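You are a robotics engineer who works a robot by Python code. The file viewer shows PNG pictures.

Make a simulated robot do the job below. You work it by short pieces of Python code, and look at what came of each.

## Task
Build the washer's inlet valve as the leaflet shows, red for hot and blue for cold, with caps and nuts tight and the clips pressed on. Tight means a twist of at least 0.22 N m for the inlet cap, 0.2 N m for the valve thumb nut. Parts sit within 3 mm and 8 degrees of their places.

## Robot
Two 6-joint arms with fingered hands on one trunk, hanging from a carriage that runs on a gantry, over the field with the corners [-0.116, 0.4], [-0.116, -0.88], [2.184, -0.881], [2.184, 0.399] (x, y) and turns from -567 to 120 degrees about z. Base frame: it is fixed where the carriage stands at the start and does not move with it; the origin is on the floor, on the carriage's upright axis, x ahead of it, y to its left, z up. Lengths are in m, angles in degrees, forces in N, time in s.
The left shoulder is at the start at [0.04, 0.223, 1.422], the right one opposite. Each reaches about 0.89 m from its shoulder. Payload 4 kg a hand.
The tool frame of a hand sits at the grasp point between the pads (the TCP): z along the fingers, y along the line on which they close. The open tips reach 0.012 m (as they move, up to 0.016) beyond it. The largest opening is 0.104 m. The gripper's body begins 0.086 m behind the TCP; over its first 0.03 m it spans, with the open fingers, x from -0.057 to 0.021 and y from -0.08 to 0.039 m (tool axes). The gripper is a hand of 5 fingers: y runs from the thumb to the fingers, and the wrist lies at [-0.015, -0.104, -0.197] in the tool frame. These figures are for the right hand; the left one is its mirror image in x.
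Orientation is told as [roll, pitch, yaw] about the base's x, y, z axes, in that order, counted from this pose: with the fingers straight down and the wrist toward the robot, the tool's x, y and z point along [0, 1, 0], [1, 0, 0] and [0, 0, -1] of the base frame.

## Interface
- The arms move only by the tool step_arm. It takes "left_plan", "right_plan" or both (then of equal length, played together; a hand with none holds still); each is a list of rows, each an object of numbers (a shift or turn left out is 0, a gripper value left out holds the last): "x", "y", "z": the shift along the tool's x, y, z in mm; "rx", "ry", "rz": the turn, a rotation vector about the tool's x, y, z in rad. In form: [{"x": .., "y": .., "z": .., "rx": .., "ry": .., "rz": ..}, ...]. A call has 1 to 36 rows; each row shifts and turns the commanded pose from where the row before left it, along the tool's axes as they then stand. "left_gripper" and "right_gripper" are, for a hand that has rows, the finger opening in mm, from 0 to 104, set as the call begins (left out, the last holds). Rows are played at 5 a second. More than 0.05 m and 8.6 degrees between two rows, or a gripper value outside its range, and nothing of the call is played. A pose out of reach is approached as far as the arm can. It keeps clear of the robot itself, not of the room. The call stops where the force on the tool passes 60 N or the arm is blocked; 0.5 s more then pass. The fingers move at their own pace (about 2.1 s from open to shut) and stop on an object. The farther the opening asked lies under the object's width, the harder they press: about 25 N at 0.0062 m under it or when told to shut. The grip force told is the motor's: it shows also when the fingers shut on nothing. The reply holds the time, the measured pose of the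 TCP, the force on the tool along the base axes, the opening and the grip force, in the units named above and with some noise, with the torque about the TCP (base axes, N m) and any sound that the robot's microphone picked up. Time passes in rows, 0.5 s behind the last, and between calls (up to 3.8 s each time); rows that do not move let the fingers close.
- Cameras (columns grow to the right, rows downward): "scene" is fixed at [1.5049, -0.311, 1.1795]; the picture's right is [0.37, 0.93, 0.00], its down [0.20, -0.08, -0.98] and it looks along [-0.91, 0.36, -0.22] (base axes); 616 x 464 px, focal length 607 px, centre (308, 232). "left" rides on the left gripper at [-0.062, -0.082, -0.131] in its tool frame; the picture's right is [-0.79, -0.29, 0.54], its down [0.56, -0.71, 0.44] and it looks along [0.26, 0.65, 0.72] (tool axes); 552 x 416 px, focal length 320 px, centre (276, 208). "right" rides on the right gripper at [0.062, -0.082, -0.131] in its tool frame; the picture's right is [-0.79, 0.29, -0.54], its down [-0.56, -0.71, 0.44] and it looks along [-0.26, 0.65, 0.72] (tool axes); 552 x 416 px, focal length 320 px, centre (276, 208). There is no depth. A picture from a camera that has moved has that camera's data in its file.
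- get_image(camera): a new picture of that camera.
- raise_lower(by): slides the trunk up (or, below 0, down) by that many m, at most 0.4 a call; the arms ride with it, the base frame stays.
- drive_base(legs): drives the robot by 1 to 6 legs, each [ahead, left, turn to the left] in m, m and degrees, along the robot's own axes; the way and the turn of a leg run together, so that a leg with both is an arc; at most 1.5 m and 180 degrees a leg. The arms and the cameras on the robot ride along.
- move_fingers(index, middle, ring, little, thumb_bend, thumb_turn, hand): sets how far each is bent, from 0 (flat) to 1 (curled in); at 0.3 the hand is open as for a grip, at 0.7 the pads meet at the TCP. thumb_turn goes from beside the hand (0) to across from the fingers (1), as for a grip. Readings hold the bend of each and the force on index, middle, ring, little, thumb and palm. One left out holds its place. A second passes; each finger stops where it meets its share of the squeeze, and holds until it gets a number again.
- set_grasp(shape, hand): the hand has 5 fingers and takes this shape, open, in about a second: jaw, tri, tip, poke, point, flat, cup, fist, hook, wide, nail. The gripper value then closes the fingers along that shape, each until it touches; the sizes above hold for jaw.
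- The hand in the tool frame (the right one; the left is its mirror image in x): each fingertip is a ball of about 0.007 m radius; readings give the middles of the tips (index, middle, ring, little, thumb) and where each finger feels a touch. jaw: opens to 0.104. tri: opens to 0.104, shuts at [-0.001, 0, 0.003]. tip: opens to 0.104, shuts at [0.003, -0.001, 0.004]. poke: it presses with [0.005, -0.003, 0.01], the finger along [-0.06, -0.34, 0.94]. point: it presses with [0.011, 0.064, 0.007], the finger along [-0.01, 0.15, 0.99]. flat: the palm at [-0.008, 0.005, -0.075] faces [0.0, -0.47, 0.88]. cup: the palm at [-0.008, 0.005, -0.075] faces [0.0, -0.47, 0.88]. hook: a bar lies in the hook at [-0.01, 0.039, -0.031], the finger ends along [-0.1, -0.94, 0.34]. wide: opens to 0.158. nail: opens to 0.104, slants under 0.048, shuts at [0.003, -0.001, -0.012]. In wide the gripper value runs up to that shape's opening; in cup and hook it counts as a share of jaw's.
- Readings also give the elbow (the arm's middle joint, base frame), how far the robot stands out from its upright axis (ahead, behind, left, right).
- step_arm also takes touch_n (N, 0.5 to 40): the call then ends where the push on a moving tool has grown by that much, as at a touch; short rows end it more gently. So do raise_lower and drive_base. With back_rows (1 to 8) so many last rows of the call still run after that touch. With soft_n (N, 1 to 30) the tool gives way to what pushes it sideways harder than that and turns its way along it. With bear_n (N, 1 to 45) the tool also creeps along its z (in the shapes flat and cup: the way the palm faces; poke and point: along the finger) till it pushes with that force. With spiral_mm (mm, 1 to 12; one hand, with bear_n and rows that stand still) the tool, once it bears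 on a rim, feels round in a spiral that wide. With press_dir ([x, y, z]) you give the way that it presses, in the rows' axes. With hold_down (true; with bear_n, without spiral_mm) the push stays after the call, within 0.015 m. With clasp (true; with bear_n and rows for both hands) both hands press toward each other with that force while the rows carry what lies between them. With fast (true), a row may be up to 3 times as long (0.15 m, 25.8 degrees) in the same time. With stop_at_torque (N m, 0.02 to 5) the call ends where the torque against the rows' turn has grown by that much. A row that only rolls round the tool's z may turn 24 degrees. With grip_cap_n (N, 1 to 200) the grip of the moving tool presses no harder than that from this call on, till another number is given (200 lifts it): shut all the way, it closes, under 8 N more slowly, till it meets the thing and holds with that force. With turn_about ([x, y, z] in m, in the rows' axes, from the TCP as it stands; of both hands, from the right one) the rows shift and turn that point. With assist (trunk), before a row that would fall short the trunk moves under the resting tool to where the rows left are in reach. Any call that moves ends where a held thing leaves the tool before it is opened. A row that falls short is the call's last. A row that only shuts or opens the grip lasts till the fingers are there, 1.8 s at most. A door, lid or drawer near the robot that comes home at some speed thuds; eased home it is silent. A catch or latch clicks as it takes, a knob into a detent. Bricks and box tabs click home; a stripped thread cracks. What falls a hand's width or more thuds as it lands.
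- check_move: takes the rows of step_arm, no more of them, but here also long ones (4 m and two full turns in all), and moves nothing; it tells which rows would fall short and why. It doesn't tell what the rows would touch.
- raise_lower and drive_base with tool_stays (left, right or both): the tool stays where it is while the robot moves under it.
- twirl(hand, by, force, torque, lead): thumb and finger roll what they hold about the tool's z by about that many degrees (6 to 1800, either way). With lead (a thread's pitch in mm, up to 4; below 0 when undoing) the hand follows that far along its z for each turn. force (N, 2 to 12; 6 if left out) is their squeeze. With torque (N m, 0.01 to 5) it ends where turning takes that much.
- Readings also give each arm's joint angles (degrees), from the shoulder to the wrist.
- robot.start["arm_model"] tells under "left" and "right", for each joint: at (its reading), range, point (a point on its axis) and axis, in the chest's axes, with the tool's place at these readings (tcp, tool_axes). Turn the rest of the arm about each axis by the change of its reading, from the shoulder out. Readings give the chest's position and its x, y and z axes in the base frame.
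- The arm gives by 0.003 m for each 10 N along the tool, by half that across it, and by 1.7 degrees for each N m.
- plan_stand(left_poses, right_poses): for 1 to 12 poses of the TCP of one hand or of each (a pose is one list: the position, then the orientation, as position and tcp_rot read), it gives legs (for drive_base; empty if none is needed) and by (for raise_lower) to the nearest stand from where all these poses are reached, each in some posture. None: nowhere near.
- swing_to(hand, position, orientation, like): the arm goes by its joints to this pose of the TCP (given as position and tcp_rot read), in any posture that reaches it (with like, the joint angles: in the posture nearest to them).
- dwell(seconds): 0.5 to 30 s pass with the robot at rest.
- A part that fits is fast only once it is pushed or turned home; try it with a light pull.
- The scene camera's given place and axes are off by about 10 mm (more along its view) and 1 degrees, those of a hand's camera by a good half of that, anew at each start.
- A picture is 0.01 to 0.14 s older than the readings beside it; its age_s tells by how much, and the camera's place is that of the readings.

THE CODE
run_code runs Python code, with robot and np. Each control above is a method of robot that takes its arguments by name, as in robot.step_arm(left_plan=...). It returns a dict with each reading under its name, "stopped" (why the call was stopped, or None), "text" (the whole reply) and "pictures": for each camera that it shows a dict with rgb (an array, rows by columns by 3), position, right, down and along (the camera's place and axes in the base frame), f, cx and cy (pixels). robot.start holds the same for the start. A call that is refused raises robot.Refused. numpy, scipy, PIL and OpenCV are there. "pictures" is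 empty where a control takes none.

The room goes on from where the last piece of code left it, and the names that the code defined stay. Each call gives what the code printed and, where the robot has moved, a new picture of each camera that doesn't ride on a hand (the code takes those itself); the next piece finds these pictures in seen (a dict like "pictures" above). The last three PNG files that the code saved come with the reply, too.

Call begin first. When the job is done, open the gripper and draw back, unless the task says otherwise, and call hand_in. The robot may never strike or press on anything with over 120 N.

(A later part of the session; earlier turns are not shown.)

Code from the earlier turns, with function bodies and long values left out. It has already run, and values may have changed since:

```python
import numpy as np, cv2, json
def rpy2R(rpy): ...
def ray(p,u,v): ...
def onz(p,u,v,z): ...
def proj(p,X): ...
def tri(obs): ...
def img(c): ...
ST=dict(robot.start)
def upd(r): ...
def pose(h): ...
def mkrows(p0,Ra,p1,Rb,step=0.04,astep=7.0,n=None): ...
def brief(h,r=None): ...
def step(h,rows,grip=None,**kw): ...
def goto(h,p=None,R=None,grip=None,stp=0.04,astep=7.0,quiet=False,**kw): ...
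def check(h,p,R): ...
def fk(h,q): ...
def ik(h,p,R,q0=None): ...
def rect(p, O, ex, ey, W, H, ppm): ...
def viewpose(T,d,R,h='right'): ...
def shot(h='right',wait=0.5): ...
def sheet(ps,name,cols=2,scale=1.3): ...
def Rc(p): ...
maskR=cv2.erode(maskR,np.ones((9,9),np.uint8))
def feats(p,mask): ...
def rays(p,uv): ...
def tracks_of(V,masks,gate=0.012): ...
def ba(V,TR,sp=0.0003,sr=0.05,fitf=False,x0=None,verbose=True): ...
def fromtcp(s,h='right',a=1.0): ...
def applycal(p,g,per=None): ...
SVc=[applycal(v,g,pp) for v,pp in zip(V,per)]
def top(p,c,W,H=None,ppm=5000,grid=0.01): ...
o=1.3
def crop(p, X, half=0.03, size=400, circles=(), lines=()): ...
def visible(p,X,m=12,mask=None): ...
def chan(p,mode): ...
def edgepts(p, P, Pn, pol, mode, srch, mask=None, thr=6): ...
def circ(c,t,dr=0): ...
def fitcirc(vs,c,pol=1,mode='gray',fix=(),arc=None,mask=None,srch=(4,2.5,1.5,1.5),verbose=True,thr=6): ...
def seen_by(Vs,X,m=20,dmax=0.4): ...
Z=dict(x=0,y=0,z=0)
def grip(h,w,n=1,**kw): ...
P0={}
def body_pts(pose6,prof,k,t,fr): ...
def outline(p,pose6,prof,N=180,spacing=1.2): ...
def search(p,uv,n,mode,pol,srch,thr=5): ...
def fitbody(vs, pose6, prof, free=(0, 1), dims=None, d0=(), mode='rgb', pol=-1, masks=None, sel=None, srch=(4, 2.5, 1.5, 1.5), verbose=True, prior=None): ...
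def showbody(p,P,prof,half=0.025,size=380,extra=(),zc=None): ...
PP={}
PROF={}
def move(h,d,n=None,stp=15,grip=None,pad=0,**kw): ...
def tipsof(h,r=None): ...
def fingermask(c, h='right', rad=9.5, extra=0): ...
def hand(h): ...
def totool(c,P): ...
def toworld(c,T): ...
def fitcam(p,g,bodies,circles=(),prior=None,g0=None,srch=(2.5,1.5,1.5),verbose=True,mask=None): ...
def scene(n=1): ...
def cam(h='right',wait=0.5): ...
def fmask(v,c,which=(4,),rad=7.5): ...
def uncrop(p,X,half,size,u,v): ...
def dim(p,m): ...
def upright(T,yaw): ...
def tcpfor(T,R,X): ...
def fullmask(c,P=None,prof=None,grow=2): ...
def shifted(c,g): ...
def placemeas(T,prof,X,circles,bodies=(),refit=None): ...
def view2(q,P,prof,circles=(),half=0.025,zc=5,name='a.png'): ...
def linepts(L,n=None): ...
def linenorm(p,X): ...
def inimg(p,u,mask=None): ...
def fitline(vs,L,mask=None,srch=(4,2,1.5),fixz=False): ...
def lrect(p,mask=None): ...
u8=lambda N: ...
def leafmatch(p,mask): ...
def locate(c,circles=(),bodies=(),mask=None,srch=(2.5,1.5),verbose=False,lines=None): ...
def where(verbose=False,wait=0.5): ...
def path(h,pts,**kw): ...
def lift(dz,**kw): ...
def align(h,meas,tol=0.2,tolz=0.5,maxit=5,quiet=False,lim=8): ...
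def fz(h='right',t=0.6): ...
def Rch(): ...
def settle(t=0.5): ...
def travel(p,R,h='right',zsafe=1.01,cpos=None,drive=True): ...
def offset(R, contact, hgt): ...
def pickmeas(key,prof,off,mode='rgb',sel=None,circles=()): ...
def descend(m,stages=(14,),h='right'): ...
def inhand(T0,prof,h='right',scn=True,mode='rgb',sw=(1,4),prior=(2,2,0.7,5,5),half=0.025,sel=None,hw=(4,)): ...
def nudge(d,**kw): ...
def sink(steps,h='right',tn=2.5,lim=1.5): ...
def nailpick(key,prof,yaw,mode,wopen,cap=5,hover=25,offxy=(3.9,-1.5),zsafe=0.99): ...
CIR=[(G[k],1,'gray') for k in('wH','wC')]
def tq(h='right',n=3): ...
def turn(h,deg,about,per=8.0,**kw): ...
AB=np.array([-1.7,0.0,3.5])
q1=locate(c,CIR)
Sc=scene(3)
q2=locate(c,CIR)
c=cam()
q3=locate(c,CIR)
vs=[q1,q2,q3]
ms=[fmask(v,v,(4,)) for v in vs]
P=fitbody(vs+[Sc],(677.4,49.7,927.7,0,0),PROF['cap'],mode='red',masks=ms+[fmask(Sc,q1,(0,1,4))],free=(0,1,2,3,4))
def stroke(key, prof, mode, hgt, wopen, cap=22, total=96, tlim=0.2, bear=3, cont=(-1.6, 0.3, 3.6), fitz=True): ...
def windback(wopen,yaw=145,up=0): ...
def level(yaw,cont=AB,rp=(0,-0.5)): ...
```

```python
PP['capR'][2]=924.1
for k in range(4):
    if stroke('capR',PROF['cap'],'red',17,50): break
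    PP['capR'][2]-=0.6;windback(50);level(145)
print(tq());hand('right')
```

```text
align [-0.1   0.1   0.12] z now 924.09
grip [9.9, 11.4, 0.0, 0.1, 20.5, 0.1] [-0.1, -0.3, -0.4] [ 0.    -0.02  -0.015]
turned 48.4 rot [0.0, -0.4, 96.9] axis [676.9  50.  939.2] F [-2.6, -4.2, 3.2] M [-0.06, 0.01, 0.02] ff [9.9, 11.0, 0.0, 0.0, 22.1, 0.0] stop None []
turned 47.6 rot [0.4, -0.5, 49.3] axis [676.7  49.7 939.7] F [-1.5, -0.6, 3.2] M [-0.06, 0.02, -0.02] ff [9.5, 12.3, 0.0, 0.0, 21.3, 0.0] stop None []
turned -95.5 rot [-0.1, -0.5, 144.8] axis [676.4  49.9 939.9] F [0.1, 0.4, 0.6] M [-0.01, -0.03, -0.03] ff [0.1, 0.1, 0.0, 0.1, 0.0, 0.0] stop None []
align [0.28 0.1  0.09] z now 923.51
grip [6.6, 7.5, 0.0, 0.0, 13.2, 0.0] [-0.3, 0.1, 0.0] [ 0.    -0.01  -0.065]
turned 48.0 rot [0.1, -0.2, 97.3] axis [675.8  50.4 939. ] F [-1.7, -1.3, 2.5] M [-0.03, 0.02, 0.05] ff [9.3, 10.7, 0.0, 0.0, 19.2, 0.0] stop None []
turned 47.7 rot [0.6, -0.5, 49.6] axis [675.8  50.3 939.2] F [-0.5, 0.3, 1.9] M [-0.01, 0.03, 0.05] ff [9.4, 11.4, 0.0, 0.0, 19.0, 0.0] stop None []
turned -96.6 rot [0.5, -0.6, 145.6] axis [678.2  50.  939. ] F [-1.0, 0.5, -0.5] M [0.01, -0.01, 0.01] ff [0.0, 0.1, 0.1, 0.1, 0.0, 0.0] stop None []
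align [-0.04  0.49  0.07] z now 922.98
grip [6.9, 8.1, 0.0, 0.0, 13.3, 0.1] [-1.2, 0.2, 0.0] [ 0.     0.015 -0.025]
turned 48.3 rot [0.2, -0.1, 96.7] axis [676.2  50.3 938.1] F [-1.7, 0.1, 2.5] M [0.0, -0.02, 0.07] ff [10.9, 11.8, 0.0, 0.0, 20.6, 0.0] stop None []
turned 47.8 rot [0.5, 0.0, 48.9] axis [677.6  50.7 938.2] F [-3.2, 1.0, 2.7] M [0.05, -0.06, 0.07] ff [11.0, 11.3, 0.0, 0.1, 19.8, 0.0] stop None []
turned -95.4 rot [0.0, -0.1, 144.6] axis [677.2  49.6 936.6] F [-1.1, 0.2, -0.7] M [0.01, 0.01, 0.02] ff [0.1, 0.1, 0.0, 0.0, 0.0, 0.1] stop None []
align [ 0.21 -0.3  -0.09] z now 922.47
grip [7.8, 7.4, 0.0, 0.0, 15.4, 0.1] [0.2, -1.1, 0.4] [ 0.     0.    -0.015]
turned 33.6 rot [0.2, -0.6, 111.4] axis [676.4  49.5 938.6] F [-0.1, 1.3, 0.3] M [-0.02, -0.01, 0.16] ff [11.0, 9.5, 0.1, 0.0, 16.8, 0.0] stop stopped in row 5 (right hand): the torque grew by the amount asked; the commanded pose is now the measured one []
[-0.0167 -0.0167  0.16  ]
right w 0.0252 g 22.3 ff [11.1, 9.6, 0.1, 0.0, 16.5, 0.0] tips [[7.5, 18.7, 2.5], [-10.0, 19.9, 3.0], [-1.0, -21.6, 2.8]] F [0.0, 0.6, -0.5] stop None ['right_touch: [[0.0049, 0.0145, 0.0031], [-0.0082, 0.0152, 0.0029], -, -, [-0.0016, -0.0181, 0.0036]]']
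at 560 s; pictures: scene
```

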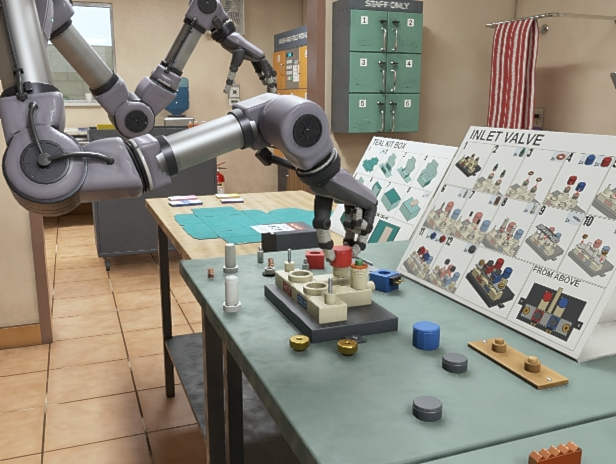

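```python
def tighten(target,cont=AB,maxsteps=14,stepdeg=2.0,h='right'):
    ax=pose(h)[1].T@np.array([0,0,-1.])
    for i in range(maxsteps):
        rv=ax*np.radians(stepdeg)
        r=step(h,[dict(rx=float(rv[0]),ry=float(rv[1]),rz=float(rv[2]))],turn_about=[float(a)/1000 for a in cont])
        M=tq(h,3);F=np.array(ST[h+'_mean force']);arm=pose(h)[1]@np.array(cont)/1000;Mz=M[2]-np.cross(arm,F)[2]
        print(ST[h+'_tcp_rot'][2],'Mz',round(Mz,3),'F',F,'ff',ST[h+'_finger forces'],[l for l in r['text'].split('\n') if any(w in l for w in('sound','short','click','crack','heard'))])
        if Mz>=target: return True
    return False
ca=cam()
print(tighten(0.31))
cb=cam();Pc=PP['capR'].copy();Pc[2]=922.3
sheet([showbody(ca,Pc,PROF['cap'],0.03,450),showbody(cb,Pc,PROF['cap'],0.03,450)],'a.png',2,1)
```

```text
109.4 Mz 0.21 F [-0.94 -0.19  0.23] ff [10.0, 10.4, 0.0, 0.1, 17.4, 0.0] []
107.4 Mz 0.244 F [-2.65  0.5  -0.12] ff [10.8, 11.1, 0.0, 0.0, 16.9, 0.1] []
105.5 Mz 0.286 F [-3.25 -0.82  0.29] ff [11.2, 10.8, 0.1, 0.0, 18.2, 0.0] []
103.3 Mz 0.29 F [-2.74 -1.01  0.67] ff [11.0, 10.9, 0.1, 0.0, 18.2, 0.0] []
101.4 Mz 0.287 F [-3.32 -0.89  0.55] ff [11.3, 10.6, 0.1, 0.1, 18.4, 0.0] []
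99.6 Mz 0.291 F [-2.65 -1.26  0.75] ff [11.0, 10.3, 0.0, 0.0, 17.6, 0.1] []
97.4 Mz 0.295 F [-2.73  0.39  0.41] ff [10.8, 12.1, 0.0, 0.1, 18.1, 0.0] []
95.5 Mz 0.305 F [-3.23 -1.22  0.79] ff [10.9, 11.8, 0.1, 0.0, 19.1, 0.1] []
93.7 Mz 0.32 F [-3.96 -0.47  1.06] ff [11.2, 11.8, 0.1, 0.0, 19.1, 0.1] []
True
at 578 s; pictures: scene, a.png
```

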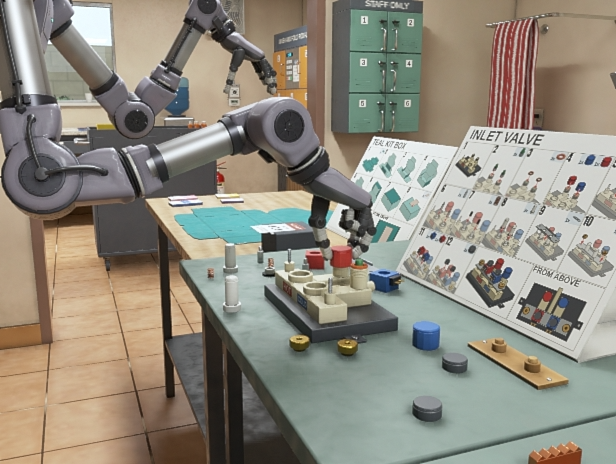

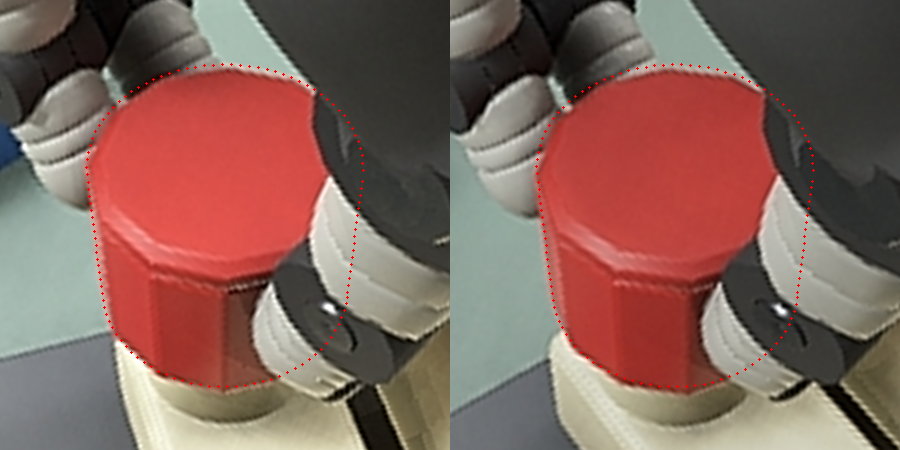

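```python
turn('right',-3,AB);grip('right',50,3);print(ST['text'][-600:]);lift(30)
c=cam();q=locate(c,CIR);Sc=scene(3)
PP['capR']=fitbody([q,Sc],Pc,PROF['cap'],mode='red',masks=[fmask(q,q),None],free=(0,1,2,3,4))
Rg=rpy2R([0,-1,100]);off=offset(Rg,(-1.6,0.4,3.7),17)
travel((PP['capB'][:3]-Rg@off+[0,0,45])/1000,Rg)
m=pickmeas('capB',PROF['cap'],off,mode='blue');c=cam();e=m(c);print(e,m.P)
sheet([c['rgb'],showbody(m.c,m.P,PROF['cap'],0.035,416)],'a.png',2,1.2)
```

```text
turned -2.8 rot [0.4, -0.8, 96.5] axis [676.5  48.3 939.3] F [-4.4, -1.1, 0.0] M [0.05, 0.02, 0.24] ff [11.3, 10.5, 0.1, 0.0, 18.8, 0.0] stop None []
es: [0.1, 0.1, 0.0, 0.0, 0.0, 0.0]
right_fingertips: [[0.0081, 0.0319, 0.0041], [-0.0095, 0.032, 0.0038], [-0.0259, -0.007, -0.0561], [-0.0412, -0.0088, -0.0608], [0.0, -0.0327, 0.0028]]
right_joint angles: [-0.5, 17.7, 0.0, 109.4, 19.3, -70.2, -0.4]
right_elbow: [0.6604, -0.3616, 1.072]
right joints allow a turn about the tool's z of: [130.0, -100.0]
trunk travel left (down, up): [-0.652, 0.148]
robot x, y, heading: [0.3345, -0.4254, 89.6]
stands out: [0.6, 0.094, 0.399, 0.407]
chest position: [0.331, -0.426, 1.3983]
chest axes: [[0.0112, 0.9999, 0.0], [-0.9999, 0.0112, 0.0], [0.0, 0.0, 1.0]]
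pose [677.4   50.05 921.9    0.72  -0.47] dims [] views 2 n 167 med 0.24
right t 590.0 p [0.8701, 0.0848, 0.9247] rot [-0.3, -0.9, 100.2] F [-0.2, 0.5, -0.3] w 0.0507 g 0.2 stop None
  q [3.8, 8.8, 0.0, 99.4, 15.3, -65.8, -10.3] chest [0.5621, -0.4167, 1.4237]
[  0.7825  -0.4993 -44.1367] [871.6652  84.6863 860.       0.       0.    ]
at 590 s; pictures: scene, a.png
```

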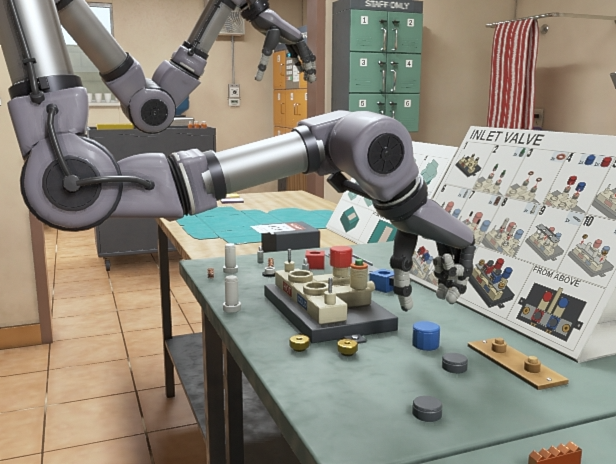

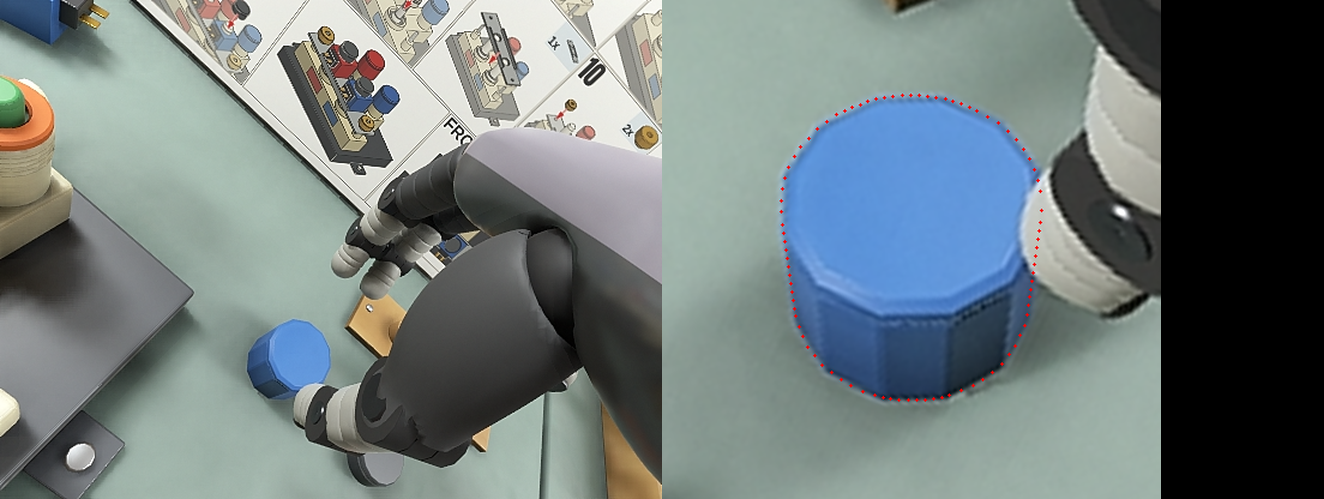

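```python
c,e=descend(m,(20,))
Pb=m.P.copy();T0=totool(m.c,Pb)
grip('right',0,4,grip_cap_n=12);hand('right')
lift(25);hand('right')
T=inhand(T0,PROF['cap'],mode='blue',sw=(1,4),half=0.035,prior=(2,2,0.5,3,3))
Rp=upright((T[0],(T[1]+T0[1])/2),130)
travel(tcpfor(T,Rp,[741.35,49.7,960]),Rp,cpos=(0.48,-0.35),zsafe=1.02)
T=inhand(T,PROF['cap'],mode='blue',sw=(4,),half=0.035,prior=(2,2,0.5,2,2))
m=placemeas(T,PROF['cap'],[741.35,49.8,940],CIR,refit='blue')
c,e=align('right',m,tol=0.3,tolz=0.8)
view2(m.q,m.P,PROF['cap'],[(0.74135,0.0497,0.935,0.0133),(0.74135,0.0497,0.905,0.013)],half=0.04,name='b.png',zc=0);hand('right')
```

```text
stage [  0.75  -0.53 -44.17]
  err [  0.8   -0.33 -20.35] F [0.34, 0.03, 0.16]
  err [ 0.1  -0.67  0.38] F [-0.25, -0.17, 0.05]
  err [0.19 0.38 0.33] F [-0.15, -0.04, 0.24]
  err [0.14 0.34 0.35] F [0.39, -0.28, -0.2]
  err [ 0.13 -0.08  0.43] F [0.11, -0.1, -0.14]
  err [ 0.15 -0.1   0.37] F [0.04, 0.12, -0.17]
right w 0.0276 g 9.6 ff [2.8, 4.6, 0.0, 0.0, 7.2, 0.1] tips [[7.5, 19.2, 3.8], [-10.1, 19.1, 4.0], [0.8, -24.4, 2.2]] F [-0.3, -0.3, -0.3] stop None ['right_touch: [[0.0048, 0.0136, 0.0032], [-0.0088, 0.0136, 0.0037], -, -, [-0.0013, -0.0177, 0.0032]]']
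right w 0.0257 g 11.9 ff [4.3, 6.7, 0.0, 0.0, 10.8, 0.0] tips [[7.6, 17.7, 4.1], [-10.1, 18.1, 5.0], [-0.2, -22.9, 2.5]] F [0.1, 0.8, -0.8] stop None ['right_touch: [[0.0054, 0.0137, 0.0041], [-0.0091, 0.0135, 0.0036], -, -, [-0.001, -0.0179, 0.003]]']
pose [872.52  84.27 885.38   3.74  -0.73] dims [] views 2 n 143 med 0.16
(array([-2.2714, -0.7328, 20.1362]), array([ 0.021 , -0.0473, -0.9987])) from (array([-1.7313, -0.015 , 20.333 ]), array([-0.0036,  0.014 , -1.0001]))
right t 614.2 p [0.7401, 0.0488, 0.9789] rot [0.6, 1.1, 129.9] F [-0.7, 0.2, 0.4] w 0.0255 g 11.9 stop None
  q [5.1, 31.3, 0.0, 104.2, 52.4, -76.8, -32.2] chest [0.3785, -0.4234, 1.4211]
pose [743.38  48.96 958.78   1.32   0.14] dims [] views 2 n 145 med 0.17
(array([-2.4892, -0.7473, 20.4461]), array([ 0.0231, -0.038 , -0.999 ])) from (array([-2.2714, -0.7328, 20.1362]), array([ 0.021 , -0.0473, -0.9987]))
  err [ -2.16   0.7  -18.65] F [-0.36, -0.3, -0.07]
  err [-1.17 -0.48 -0.32] F [0.1, -0.21, -0.31]
  err [-0.11 -0.5  -0.27] F [-0.09, -0.55, -0.2]
  err [ 0.17 -0.44 -0.34] F [0.02, 0.1, -0.04]
  err [-0.08  0.22 -0.26] F [-0.18, -0.37, 0.07]
right w 0.0266 g 12.0 ff [4.0, 8.0, 0.1, 0.0, 11.4, 0.0] tips [[7.6, 18.5, 5.0], [-10.1, 18.1, 5.0], [0.2, -23.4, 2.7]] F [-0.5, 0.9, -0.3] stop None ['right_touch: [[0.005, 0.0134, 0.0029], [-0.0092, 0.0145, 0.0038], -, -, [-0.0007, -0.0187, 0.004]]']
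at 621 s; pictures: scene, a.png, b.png
```

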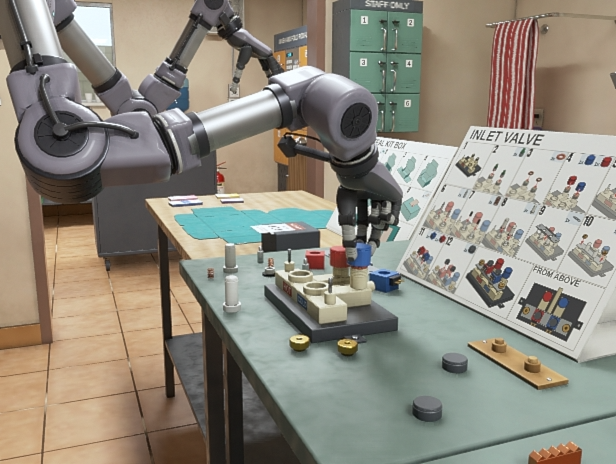

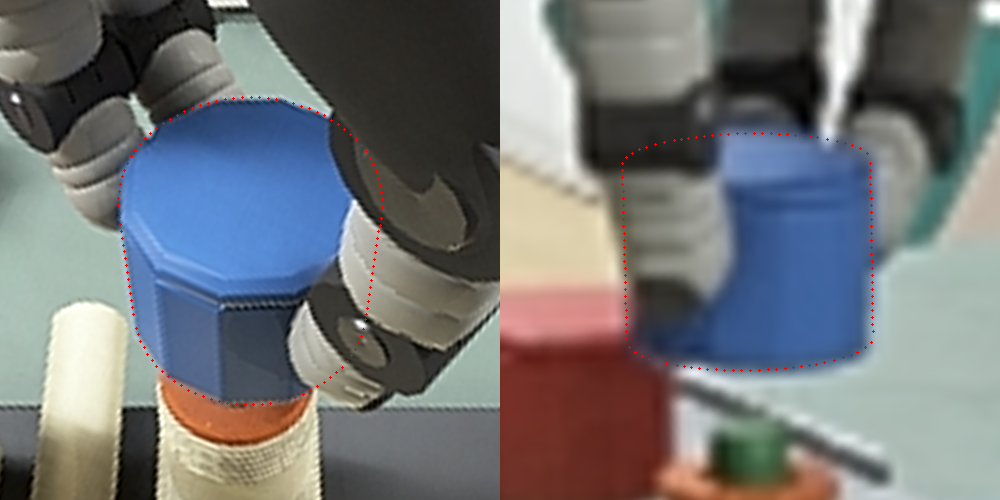

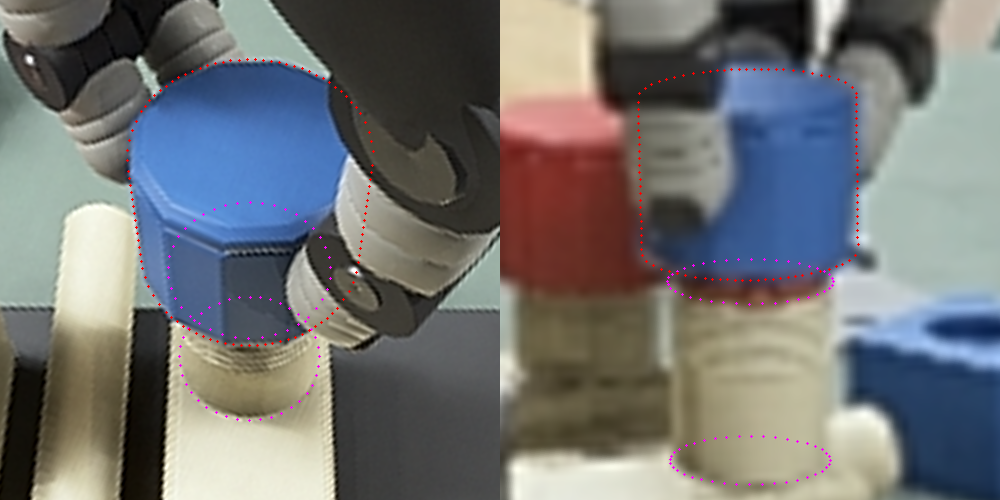

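```python
ok=sink((-4,-3,-3,-3,-3),tn=3.5,lim=1.5)
c=cam();e=m(c);print(m.P)
assert m.P[2]<930
AB2=np.array([-2.1,-0.6,3.5])
r=step('right',[Z]*4,0,grip_cap_n=18,bear_n=4)
for k in range(2):
    r=turn('right',45,AB2,bear_n=4,stop_at_torque=0.15)
    if r['stopped']: break
grip('right',47,3);c=cam();q1=locate(c,CIR);Sc=scene(3)
lift(18);level(85);c=cam();q2=locate(c,CIR);level(130);c=cam();q3=locate(c,CIR)
vs=[q1,q2,q3];ms=[fmask(v,v,(4,)) for v in vs]
P=fitbody(vs+[Sc],(741.35,49.7,928,0,0),PROF['cap'],mode='blue',masks=ms+[fmask(Sc,q1,(0,1,4))],free=(0,1,2,3,4))
sheet([showbody(v,P,PROF['cap'],0.035,400,[(0.74135,0.0497,0.905,0.013)],5) for v in vs+[Sc]],'a.png',4,1)
```

```text
-4 None [0.7385, 0.0493, 0.9568] [-0.3  -0.14  0.03] [4.0, 8.1, 0.0, 0.1, 11.5, 0.0]
-3 None [0.7398, 0.0495, 0.9549] [0.36 0.21 0.24] [3.4, 8.2, 0.0, 0.1, 10.9, 0.0]
-3 None [0.7389, 0.0496, 0.9507] [-0.09  0.58  0.03] [3.4, 8.5, 0.0, 0.0, 10.6, 0.0]
-3 None [0.7378, 0.0501, 0.9499] [-0.75 -0.42  2.01] [3.5, 8.9, 0.0, 0.0, 11.6, 0.1]
[740.9593  50.2193 928.4044   1.8088   0.2307]
turned 44.8 rot [0.6, 1.1, 85.0] axis [741.7  50.9 944. ] F [-3.0, 0.5, 4.7] M [0.03, -0.03, 0.02] ff [6.5, 11.8, 0.0, 0.1, 17.3, 0.0] stop None []
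turned 45.2 rot [0.8, 0.8, 39.8] axis [741.3  49.9 943.9] F [0.2, 0.9, 2.5] M [0.0, -0.03, 0.0] ff [6.5, 12.6, 0.0, 0.1, 16.4, 0.0] stop None []
pose [741.33  49.86 928.04   0.46  -0.31] dims [] views 4 n 419 med 0.25
at 641 s; pictures: scene, a.png
```

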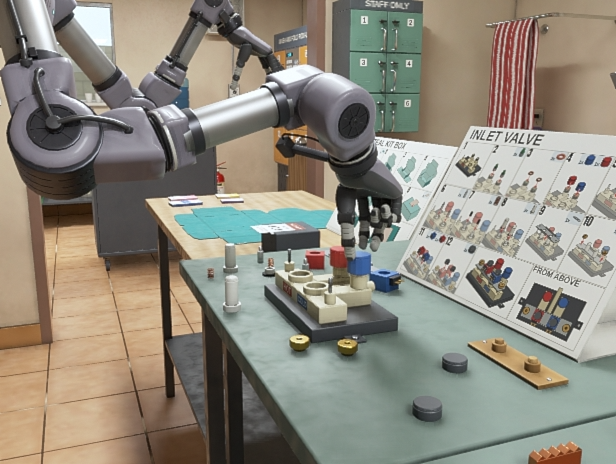

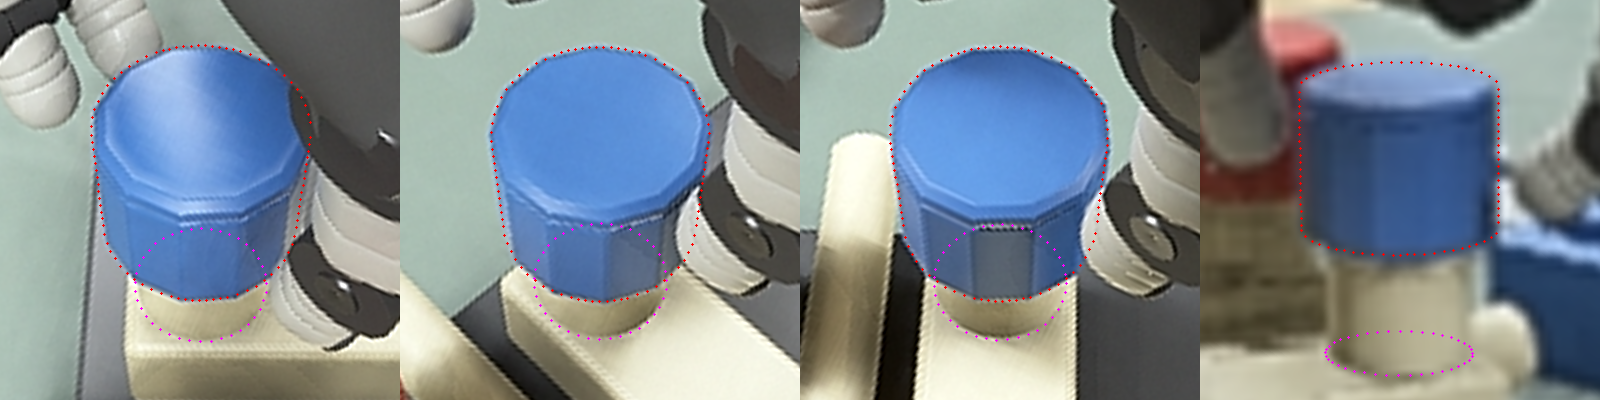

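```python
import io,contextlib
PP['capB']=np.array([741.35,49.7,928.0,0,0])
def windback(wopen,yaw=145,up=0):
    grip('right',wopen,3)
    if up: lift(up)
    level(yaw)
for k in range(14):
    buf=io.StringIO()
    with contextlib.redirect_stdout(buf): hit=stroke('capB',PROF['cap'],'blue',17,47,total=90)
    L=buf.getvalue().strip().split('\n');print(k,L[0],'|',L[-1][:170])
    if hit: break
    PP['capB'][2]-=0.55;windback(47,130)
print(tq());hand('right')
```

```text
0 align [-0.06  0.04  0.12] z now 928.05 | turned 45.1 rot [0.1, -1.5, 40.1] axis [741.5  50.5 943. ] F [0.2, -1.8, 2.8] M [0.0, -0.02, 0.02] ff [10.8, 11.2, 0.0, 0.0, 20.3, 0.0] stop None []
1 align [-0.01  0.08  0.4 ] z now 927.47 | turned 45.2 rot [0.4, -1.0, 40.1] axis [741.   50.2 942.6] F [-1.2, -0.4, 3.2] M [0.02, 0.05, 0.01] ff [10.5, 10.8, 0.1, 0.0, 20.8, 0.1] stop None []
2 align [-0.02 -0.08  0.49] z now 926.89 | turned 45.0 rot [0.5, -0.9, 39.8] axis [741.3  50.3 942.9] F [-1.6, 0.0, 1.6] M [-0.06, 0.02, 0.01] ff [9.8, 11.6, 0.0, 0.0, 20.9, 0.0] stop None []
3 align [ 0.09 -0.34  0.15] z now 926.37 | turned 44.7 rot [0.0, -0.5, 40.2] axis [742.1  51.2 940.7] F [-1.5, -0.4, 2.9] M [0.01, 0.01, 0.02] ff [9.6, 11.5, 0.0, 0.0, 20.6, 0.1] stop None []
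4 align [ 0.08 -0.4  -0.31] z now 925.87 | turned 45.1 rot [-0.2, -0.1, 39.7] axis [741.8  50.3 941.7] F [-0.5, 0.2, 2.9] M [-0.01, 0.02, 0.0] ff [9.4, 11.1, 0.1, 0.0, 20.6, 0.1] stop None []
5 align [-0.01 -0.05 -0.11] z now 925.35 | turned 45.1 rot [-0.2, -0.6, 39.8] axis [741.7  49.6 941.1] F [-1.0, -0.4, 2.4] M [0.02, 0.01, 0.01] ff [9.4, 11.6, 0.0, 0.0, 21.4, 0.1] stop None []
6 align [0.38 0.14 0.83] z now 924.82 | turned 45.0 rot [0.2, -0.8, 39.9] axis [740.6  50.  940.6] F [0.0, 0.7, 2.0] M [0.02, -0.04, 0.03] ff [8.9, 12.3, 0.0, 0.0, 21.1, 0.1] stop None []
7 align [ 0.53 -0.28 -0.04] z now 924.22 | turned 44.9 rot [-0.2, -0.7, 39.8] axis [740.6  49.9 940.1] F [1.1, -1.0, 1.8] M [-0.05, -0.02, -0.01] ff [9.3, 12.2, 0.0, 0.0, 21.2, 0.1] stop None []
8 align [ 0.03 -0.35 -0.1 ] z now 923.62 | turned 45.0 rot [0.1, -0.7, 39.7] axis [741.9  50.9 938.6] F [-0.7, -0.8, 1.9] M [-0.04, 0.01, 0.04] ff [8.9, 12.2, 0.1, 0.0, 20.2, 0.1] stop None []
9 align [ 0.05 -0.21 -0.02] z now 923.16 | turned 45.1 rot [0.3, -0.7, 40.0] axis [740.9  50.  937.6] F [-0.5, -0.1, 2.1] M [0.0, 0.0, 0.03] ff [10.5, 10.6, 0.0, 0.0, 22.1, 0.0] stop None []
10 align [ 0.21 -0.04  0.03] z now 922.57 | turned 44.8 rot [0.3, -0.8, 40.3] axis [741.2  52.1 938.7] F [-1.9, 3.5, 1.7] M [0.01, 0.02, 0.27] ff [13.0, 12.7, 0.1, 0.1, 21.5, 0.0] stop None []
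[0.0033 0.0467 0.25  ]
right w 0.0224 g 21.6 ff [12.9, 11.9, 0.0, 0.0, 20.7, 0.0] tips [[7.0, 17.9, 3.6], [-10.1, 19.8, 4.0], [-0.9, -21.9, 3.1]] F [-0.5, 2.9, 1.2] stop None ['right_touch: [[0.0038, 0.0148, 0.0041], [-0.0103, 0.0148, 0.0045], -, -, [-0.0009, -0.0168, 0.0017]]']
at 793 s; pictures: scene
```

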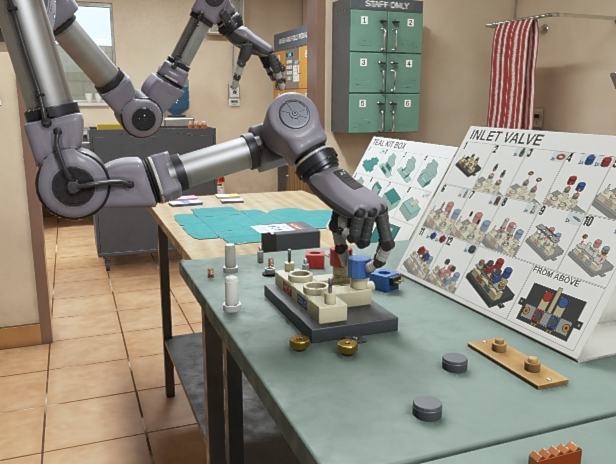

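```python
windback(47,115)
PP['capB'][2]=922.0
def regrip(key,prof,mode,hgt,cap=25,cont=(-1.6,0.3,3.6)):
    off=offset(pose('right')[1],cont,hgt)
    def m(c):
        q=locate(c,CIR,mask=fullmask(c,PP[key],prof));m.q=q
        return PP[key][:3]-(q['pf']*1000+q['Rf']@off)
    c,e=align('right',m,tol=0.4,tolz=0.9,maxit=3,quiet=True)
    r=grip('right',0,6,grip_cap_n=cap);print(e,r['right_finger forces'],tq())
regrip('capB',PROF['cap'],'blue',17)
ca=cam();print(tighten(0.315,maxsteps=16));cb=cam()
sheet([showbody(ca,PP['capB'],PROF['cap'],0.03,450),showbody(cb,PP['capB'],PROF['cap'],0.03,450)],'a.png',2,1)
```

```text
[ 0.0029 -0.3039  0.2829] [12.7, 11.7, 0.1, 0.1, 23.1, 0.0] [0.0267 0.0333 0.0067]
113.5 Mz 0.13 F [-0.14  0.04 -0.24] ff [13.5, 10.2, 0.1, 0.0, 24.3, 0.0] []
111.6 Mz 0.217 F [ 1.08 -0.03  0.  ] ff [13.3, 10.1, 0.0, 0.1, 24.6, 0.1] []
109.7 Mz 0.247 F [0.78 0.2  0.22] ff [14.2, 9.6, 0.0, 0.1, 25.4, 0.0] []
107.7 Mz 0.28 F [ 0.67  0.47 -0.23] ff [14.3, 9.7, 0.1, 0.0, 25.4, 0.1] []
105.7 Mz 0.3 F [0.27 0.35 0.08] ff [14.3, 9.7, 0.1, 0.1, 25.4, 0.0] []
103.7 Mz 0.31 F [ 0.15 -0.16  0.55] ff [14.3, 9.7, 0.0, 0.0, 25.4, 0.1] []
101.9 Mz 0.32 F [ 0.07 -0.25  0.  ] ff [14.6, 9.5, 0.0, 0.0, 25.3, 0.0] []
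True
at 819 s; pictures: scene, a.png
```

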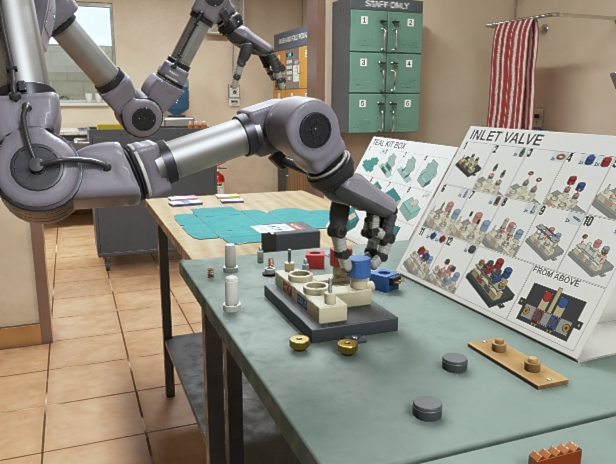

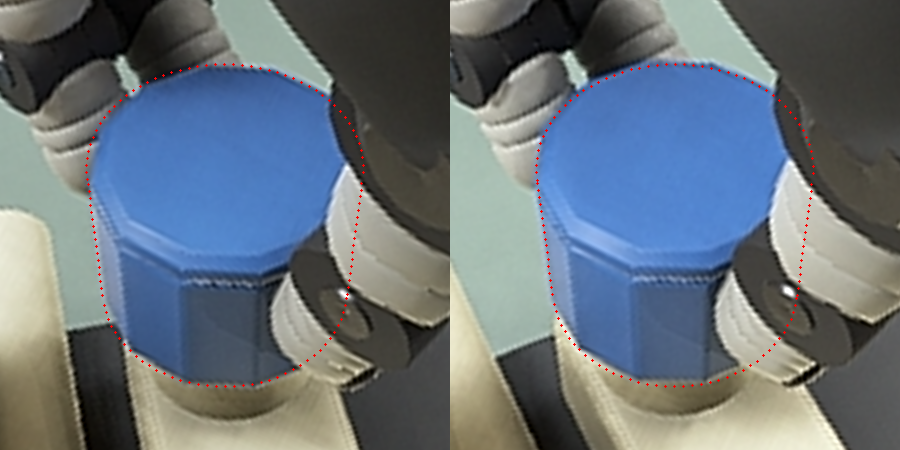

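```python
turn('right',-3,AB);grip('right',47,3);lift(30)
c=cam();q=locate(c,CIR);Sc=scene(3)
PP['capB']=fitbody([q,Sc],PP['capB'],PROF['cap'],mode='blue',masks=[fmask(q,q),None],free=(0,1,2,3,4))
grip('right',30,2)
LV=[]
def look(p,rpy,first=False):
    if first: travel(p,rpy,zsafe=1.02,cpos=(0.49,-0.33))
    else: goto('right',p,rpy,quiet=True)
    c=cam();c['mask']=fullmask(c);LV.append(c)
look([0.58,0.0,1.0],[0,0,120],True)
look([0.52,-0.03,1.0],[0,0,150])
look([0.55,0.08,1.0],[0,0,140])
look([0.58,0.12,1.0],[0,0,100])
look([0.50,0.02,1.0],[0,5,90],True)
look([0.50,0.12,1.0],[0,0,70])
look([0.46,0.02,1.0],[0,0,50])
look([0.53,0.16,1.01],[0,0,110])
sheet(LV[:4],'a.png');sheet(LV[4:],'b.png')
```

```text
turned -2.5 rot [-0.2, -0.8, 104.4] axis [742.5  51.  939.5] F [2.9, 2.3, -0.2] M [-0.02, 0.02, 0.22] ff [14.1, 10.0, 0.1, 0.0, 24.0, 0.0] stop None []
pose [741.21  50.05 921.99   1.49  -0.01] dims [] views 2 n 173 med 0.24
right t 830.8 p [0.5815, -0.0005, 0.998] rot [0.1, -0.2, 119.9] F [0.2, 0.3, 0.5] w 0.0314 g 0.1 stop None
  q [5.2, 25.0, 0.0, 109.1, 40.7, -77.6, -21.0] chest [0.2427, -0.4858, 1.4256]
right t 843.4 p [0.5004, 0.0182, 0.9996] rot [0.0, 5.0, 90.1] F [0.2, 0.7, 0.0] w 0.0314 g 0.0 stop None
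  q [6.6, 13.6, 0.0, 110.3, 12.8, -84.3, 3.8] chest [0.1616, -0.4645, 1.4204]
at 850 s; pictures: scene, a.png, b.png
```

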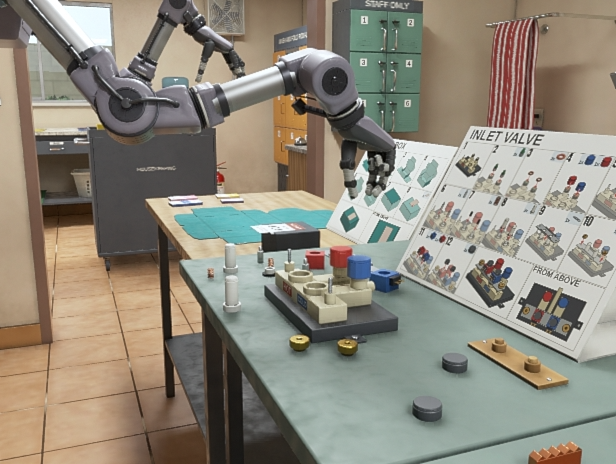

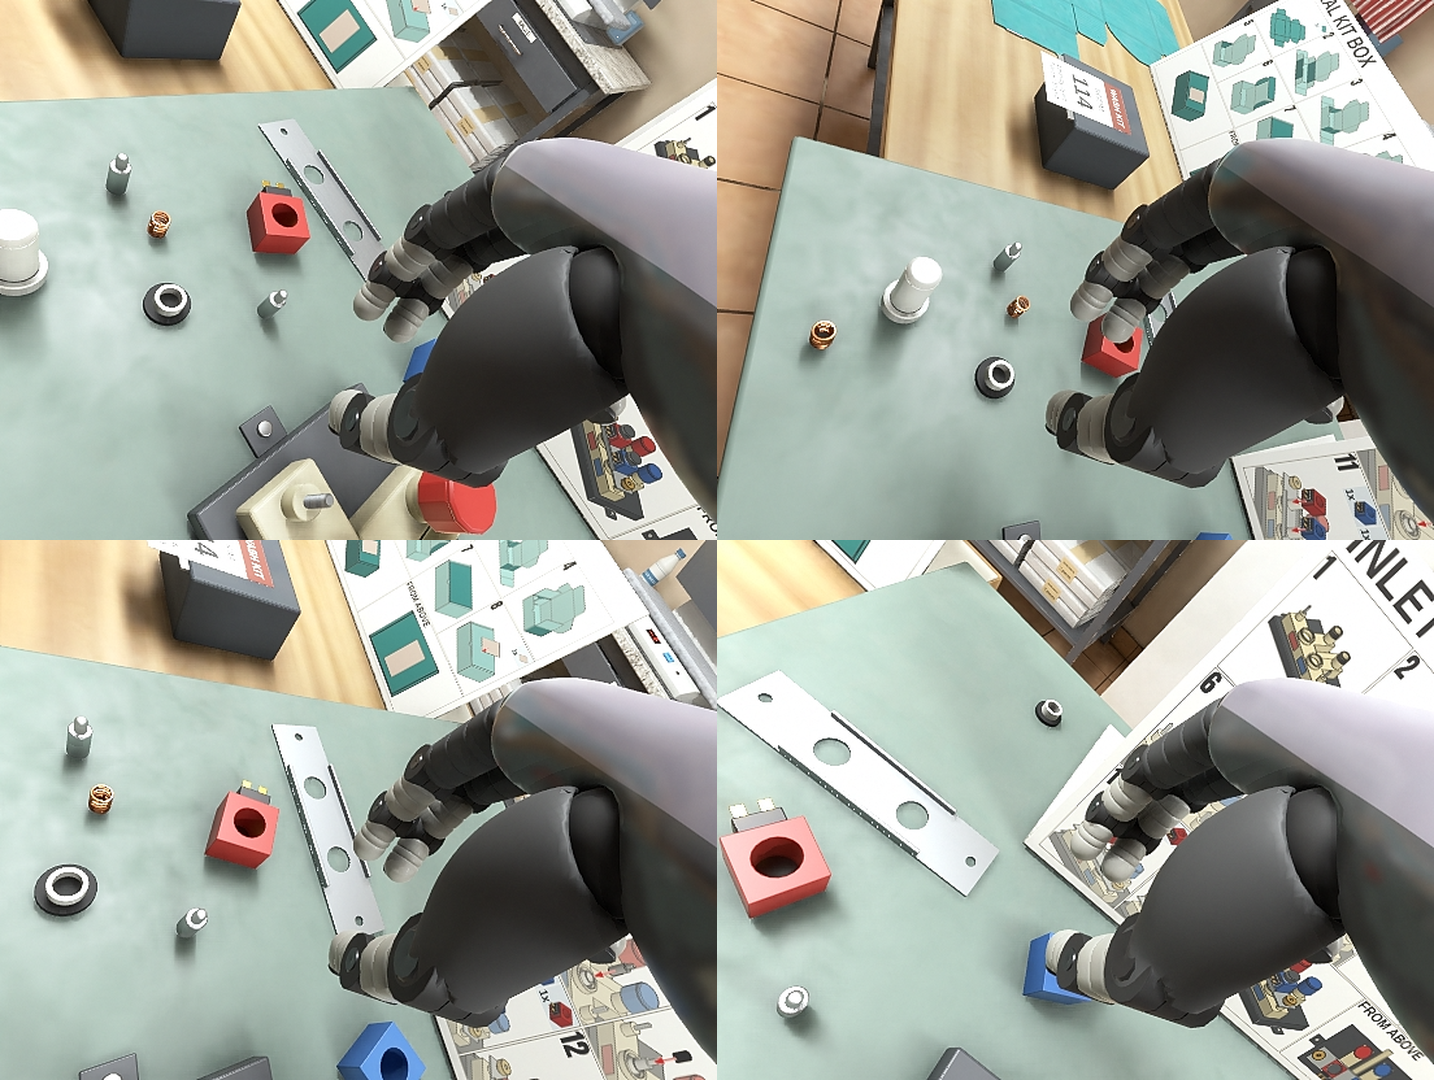

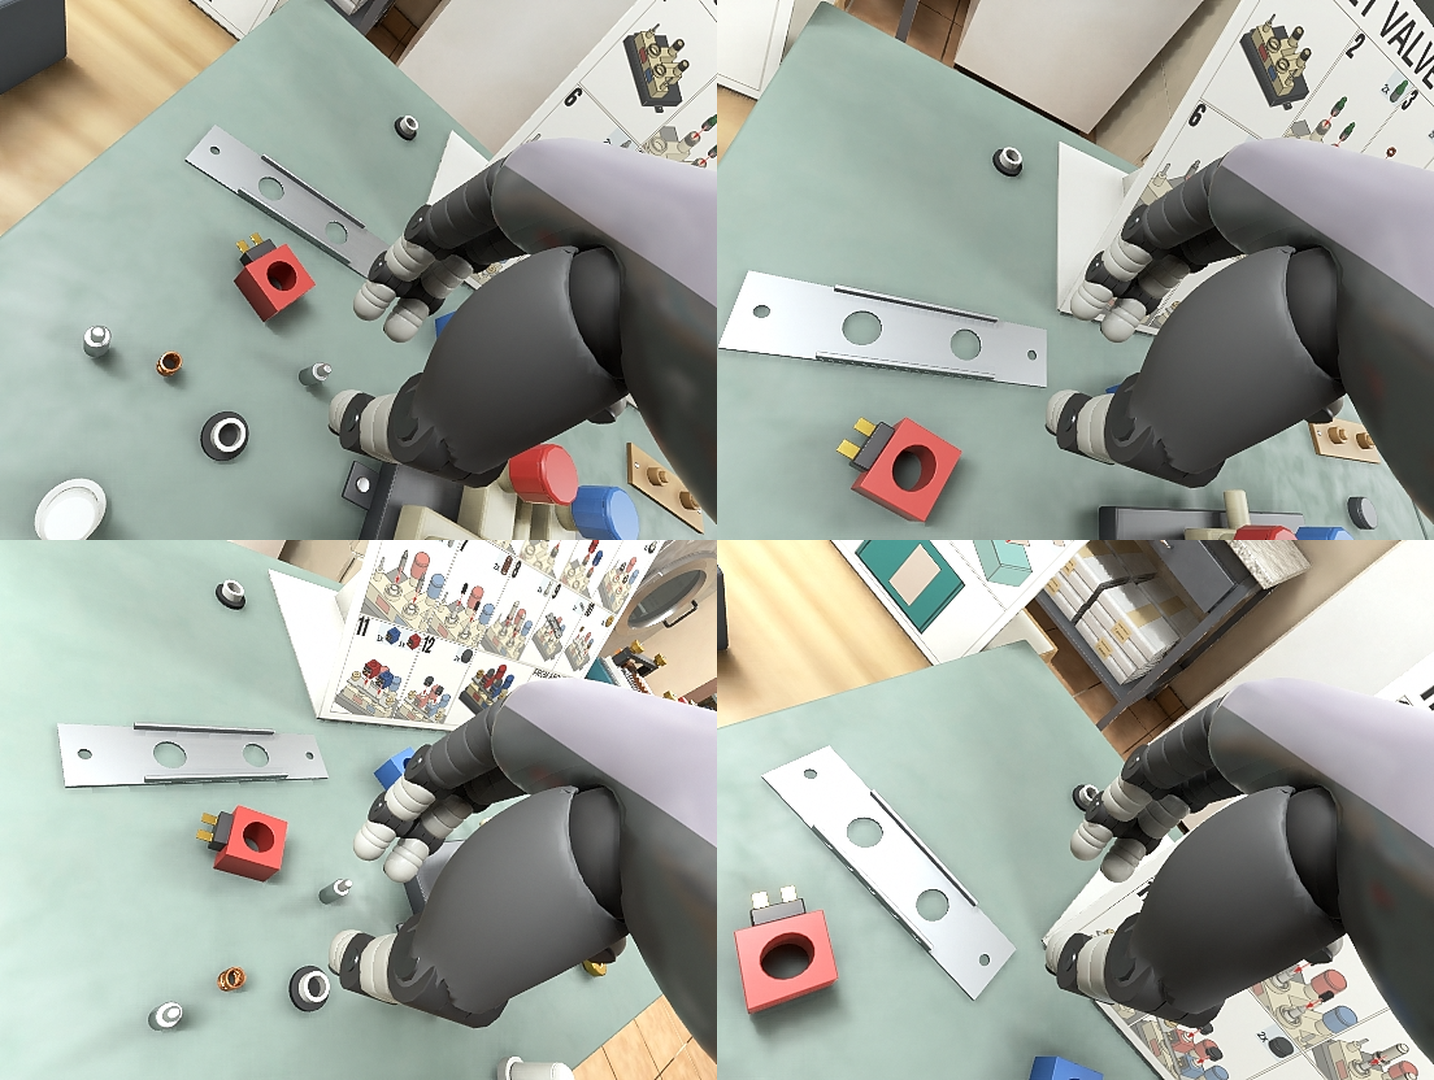

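```python
def px(k,u,v):
    k4=k%4;return (LV[k],(u-717*(k4%2))/1.3,(v-540*(k4//2))/1.3)
P0['d1']=tri([px(0,171,298),px(1,999,374),px(2,66,884),px(4,230,435),px(6,314,986)])
P0['d2']=tri([px(3,1052,708),px(4,409,122),px(5,1012,156),px(6,233,588)])
P0['p1']=tri([px(0,123,157),px(1,1018,246),px(2,82,720),px(4,98,331),px(6,174,1011)])
P0['p2']=tri([px(0,283,294),px(2,202,912),px(3,796,997),px(4,327,368),px(6,347,883)])
P0['k1']=tri([px(0,161,219),px(1,1022,302),px(2,101,793),px(4,172,361),px(6,235,976)])
P0['k2']=tri([px(1,824,329),(SVc[7],(911-717)/o,(634-540)/o),(SVc[8],243,86)])
P0['t1']=tri([px(1,925,268),(SVc[7],(978-717)/o,(617-540)/o),(SVc[8],285,78)])
P0['t2']=tri([(SVc[7],(796-717)/o,(752-540)/o),(SVc[8],203,148),(SVc[9],684-552,11)])
for k in('d1','d2','p1','p2','k1','k2','t1','t2'): print(k,P0[k])
for v in SVc: v['mask']=maskR
ALL=LV+SVc
def views(X,n=6,dmax=0.42,m=18): return sorted([p for p in ALL if visible(p,X,m,p['mask']) and np.linalg.norm(p['position']-X)<dmax],key=lambda p:np.linalg.norm(p['position']-X))[:n]
ims=[]
for k in('d1','p1','k1'):
    X_=P0[k][0]*[1,1,0.5]+[0,0,0.43];vs=views(X_,6);vs=[vs[i] for i in(0,2,3,-1)]
    ims+=[crop(p,X_,0.022,380) for p in vs]
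sheet(ims,'a.png',4,1)
```

```text
d1 (array([ 0.4942, -0.0081,  0.8705]), [0.4, 0.9, 0.7, 1.2, 1.3])
d2 (array([0.504 , 0.3426, 0.8723]), [0.8, 0.8, 1.2, 0.9])
p1 (array([0.4061, 0.0014, 0.8921]), [0.7, 0.5, 0.5, 0.4, 1.1])
p2 (array([0.525 , 0.0496, 0.8915]), [1.1, 1.1, 0.5, 0.6, 1.0])
k1 (array([0.4436, 0.01  , 0.8757]), [1.1, 1.5, 0.5, 0.8, 1.3])
k2 (array([ 0.4703, -0.1125,  0.8733]), [0.7, 1.1, 1.1])
t1 (array([ 0.443 , -0.0694,  0.9085]), [1.1, 1.2, 1.2])
t2 (array([ 0.6463, -0.1187,  0.9074]), [0.4, 0.3, 0.3])
at 850 s; pictures: a.png
```

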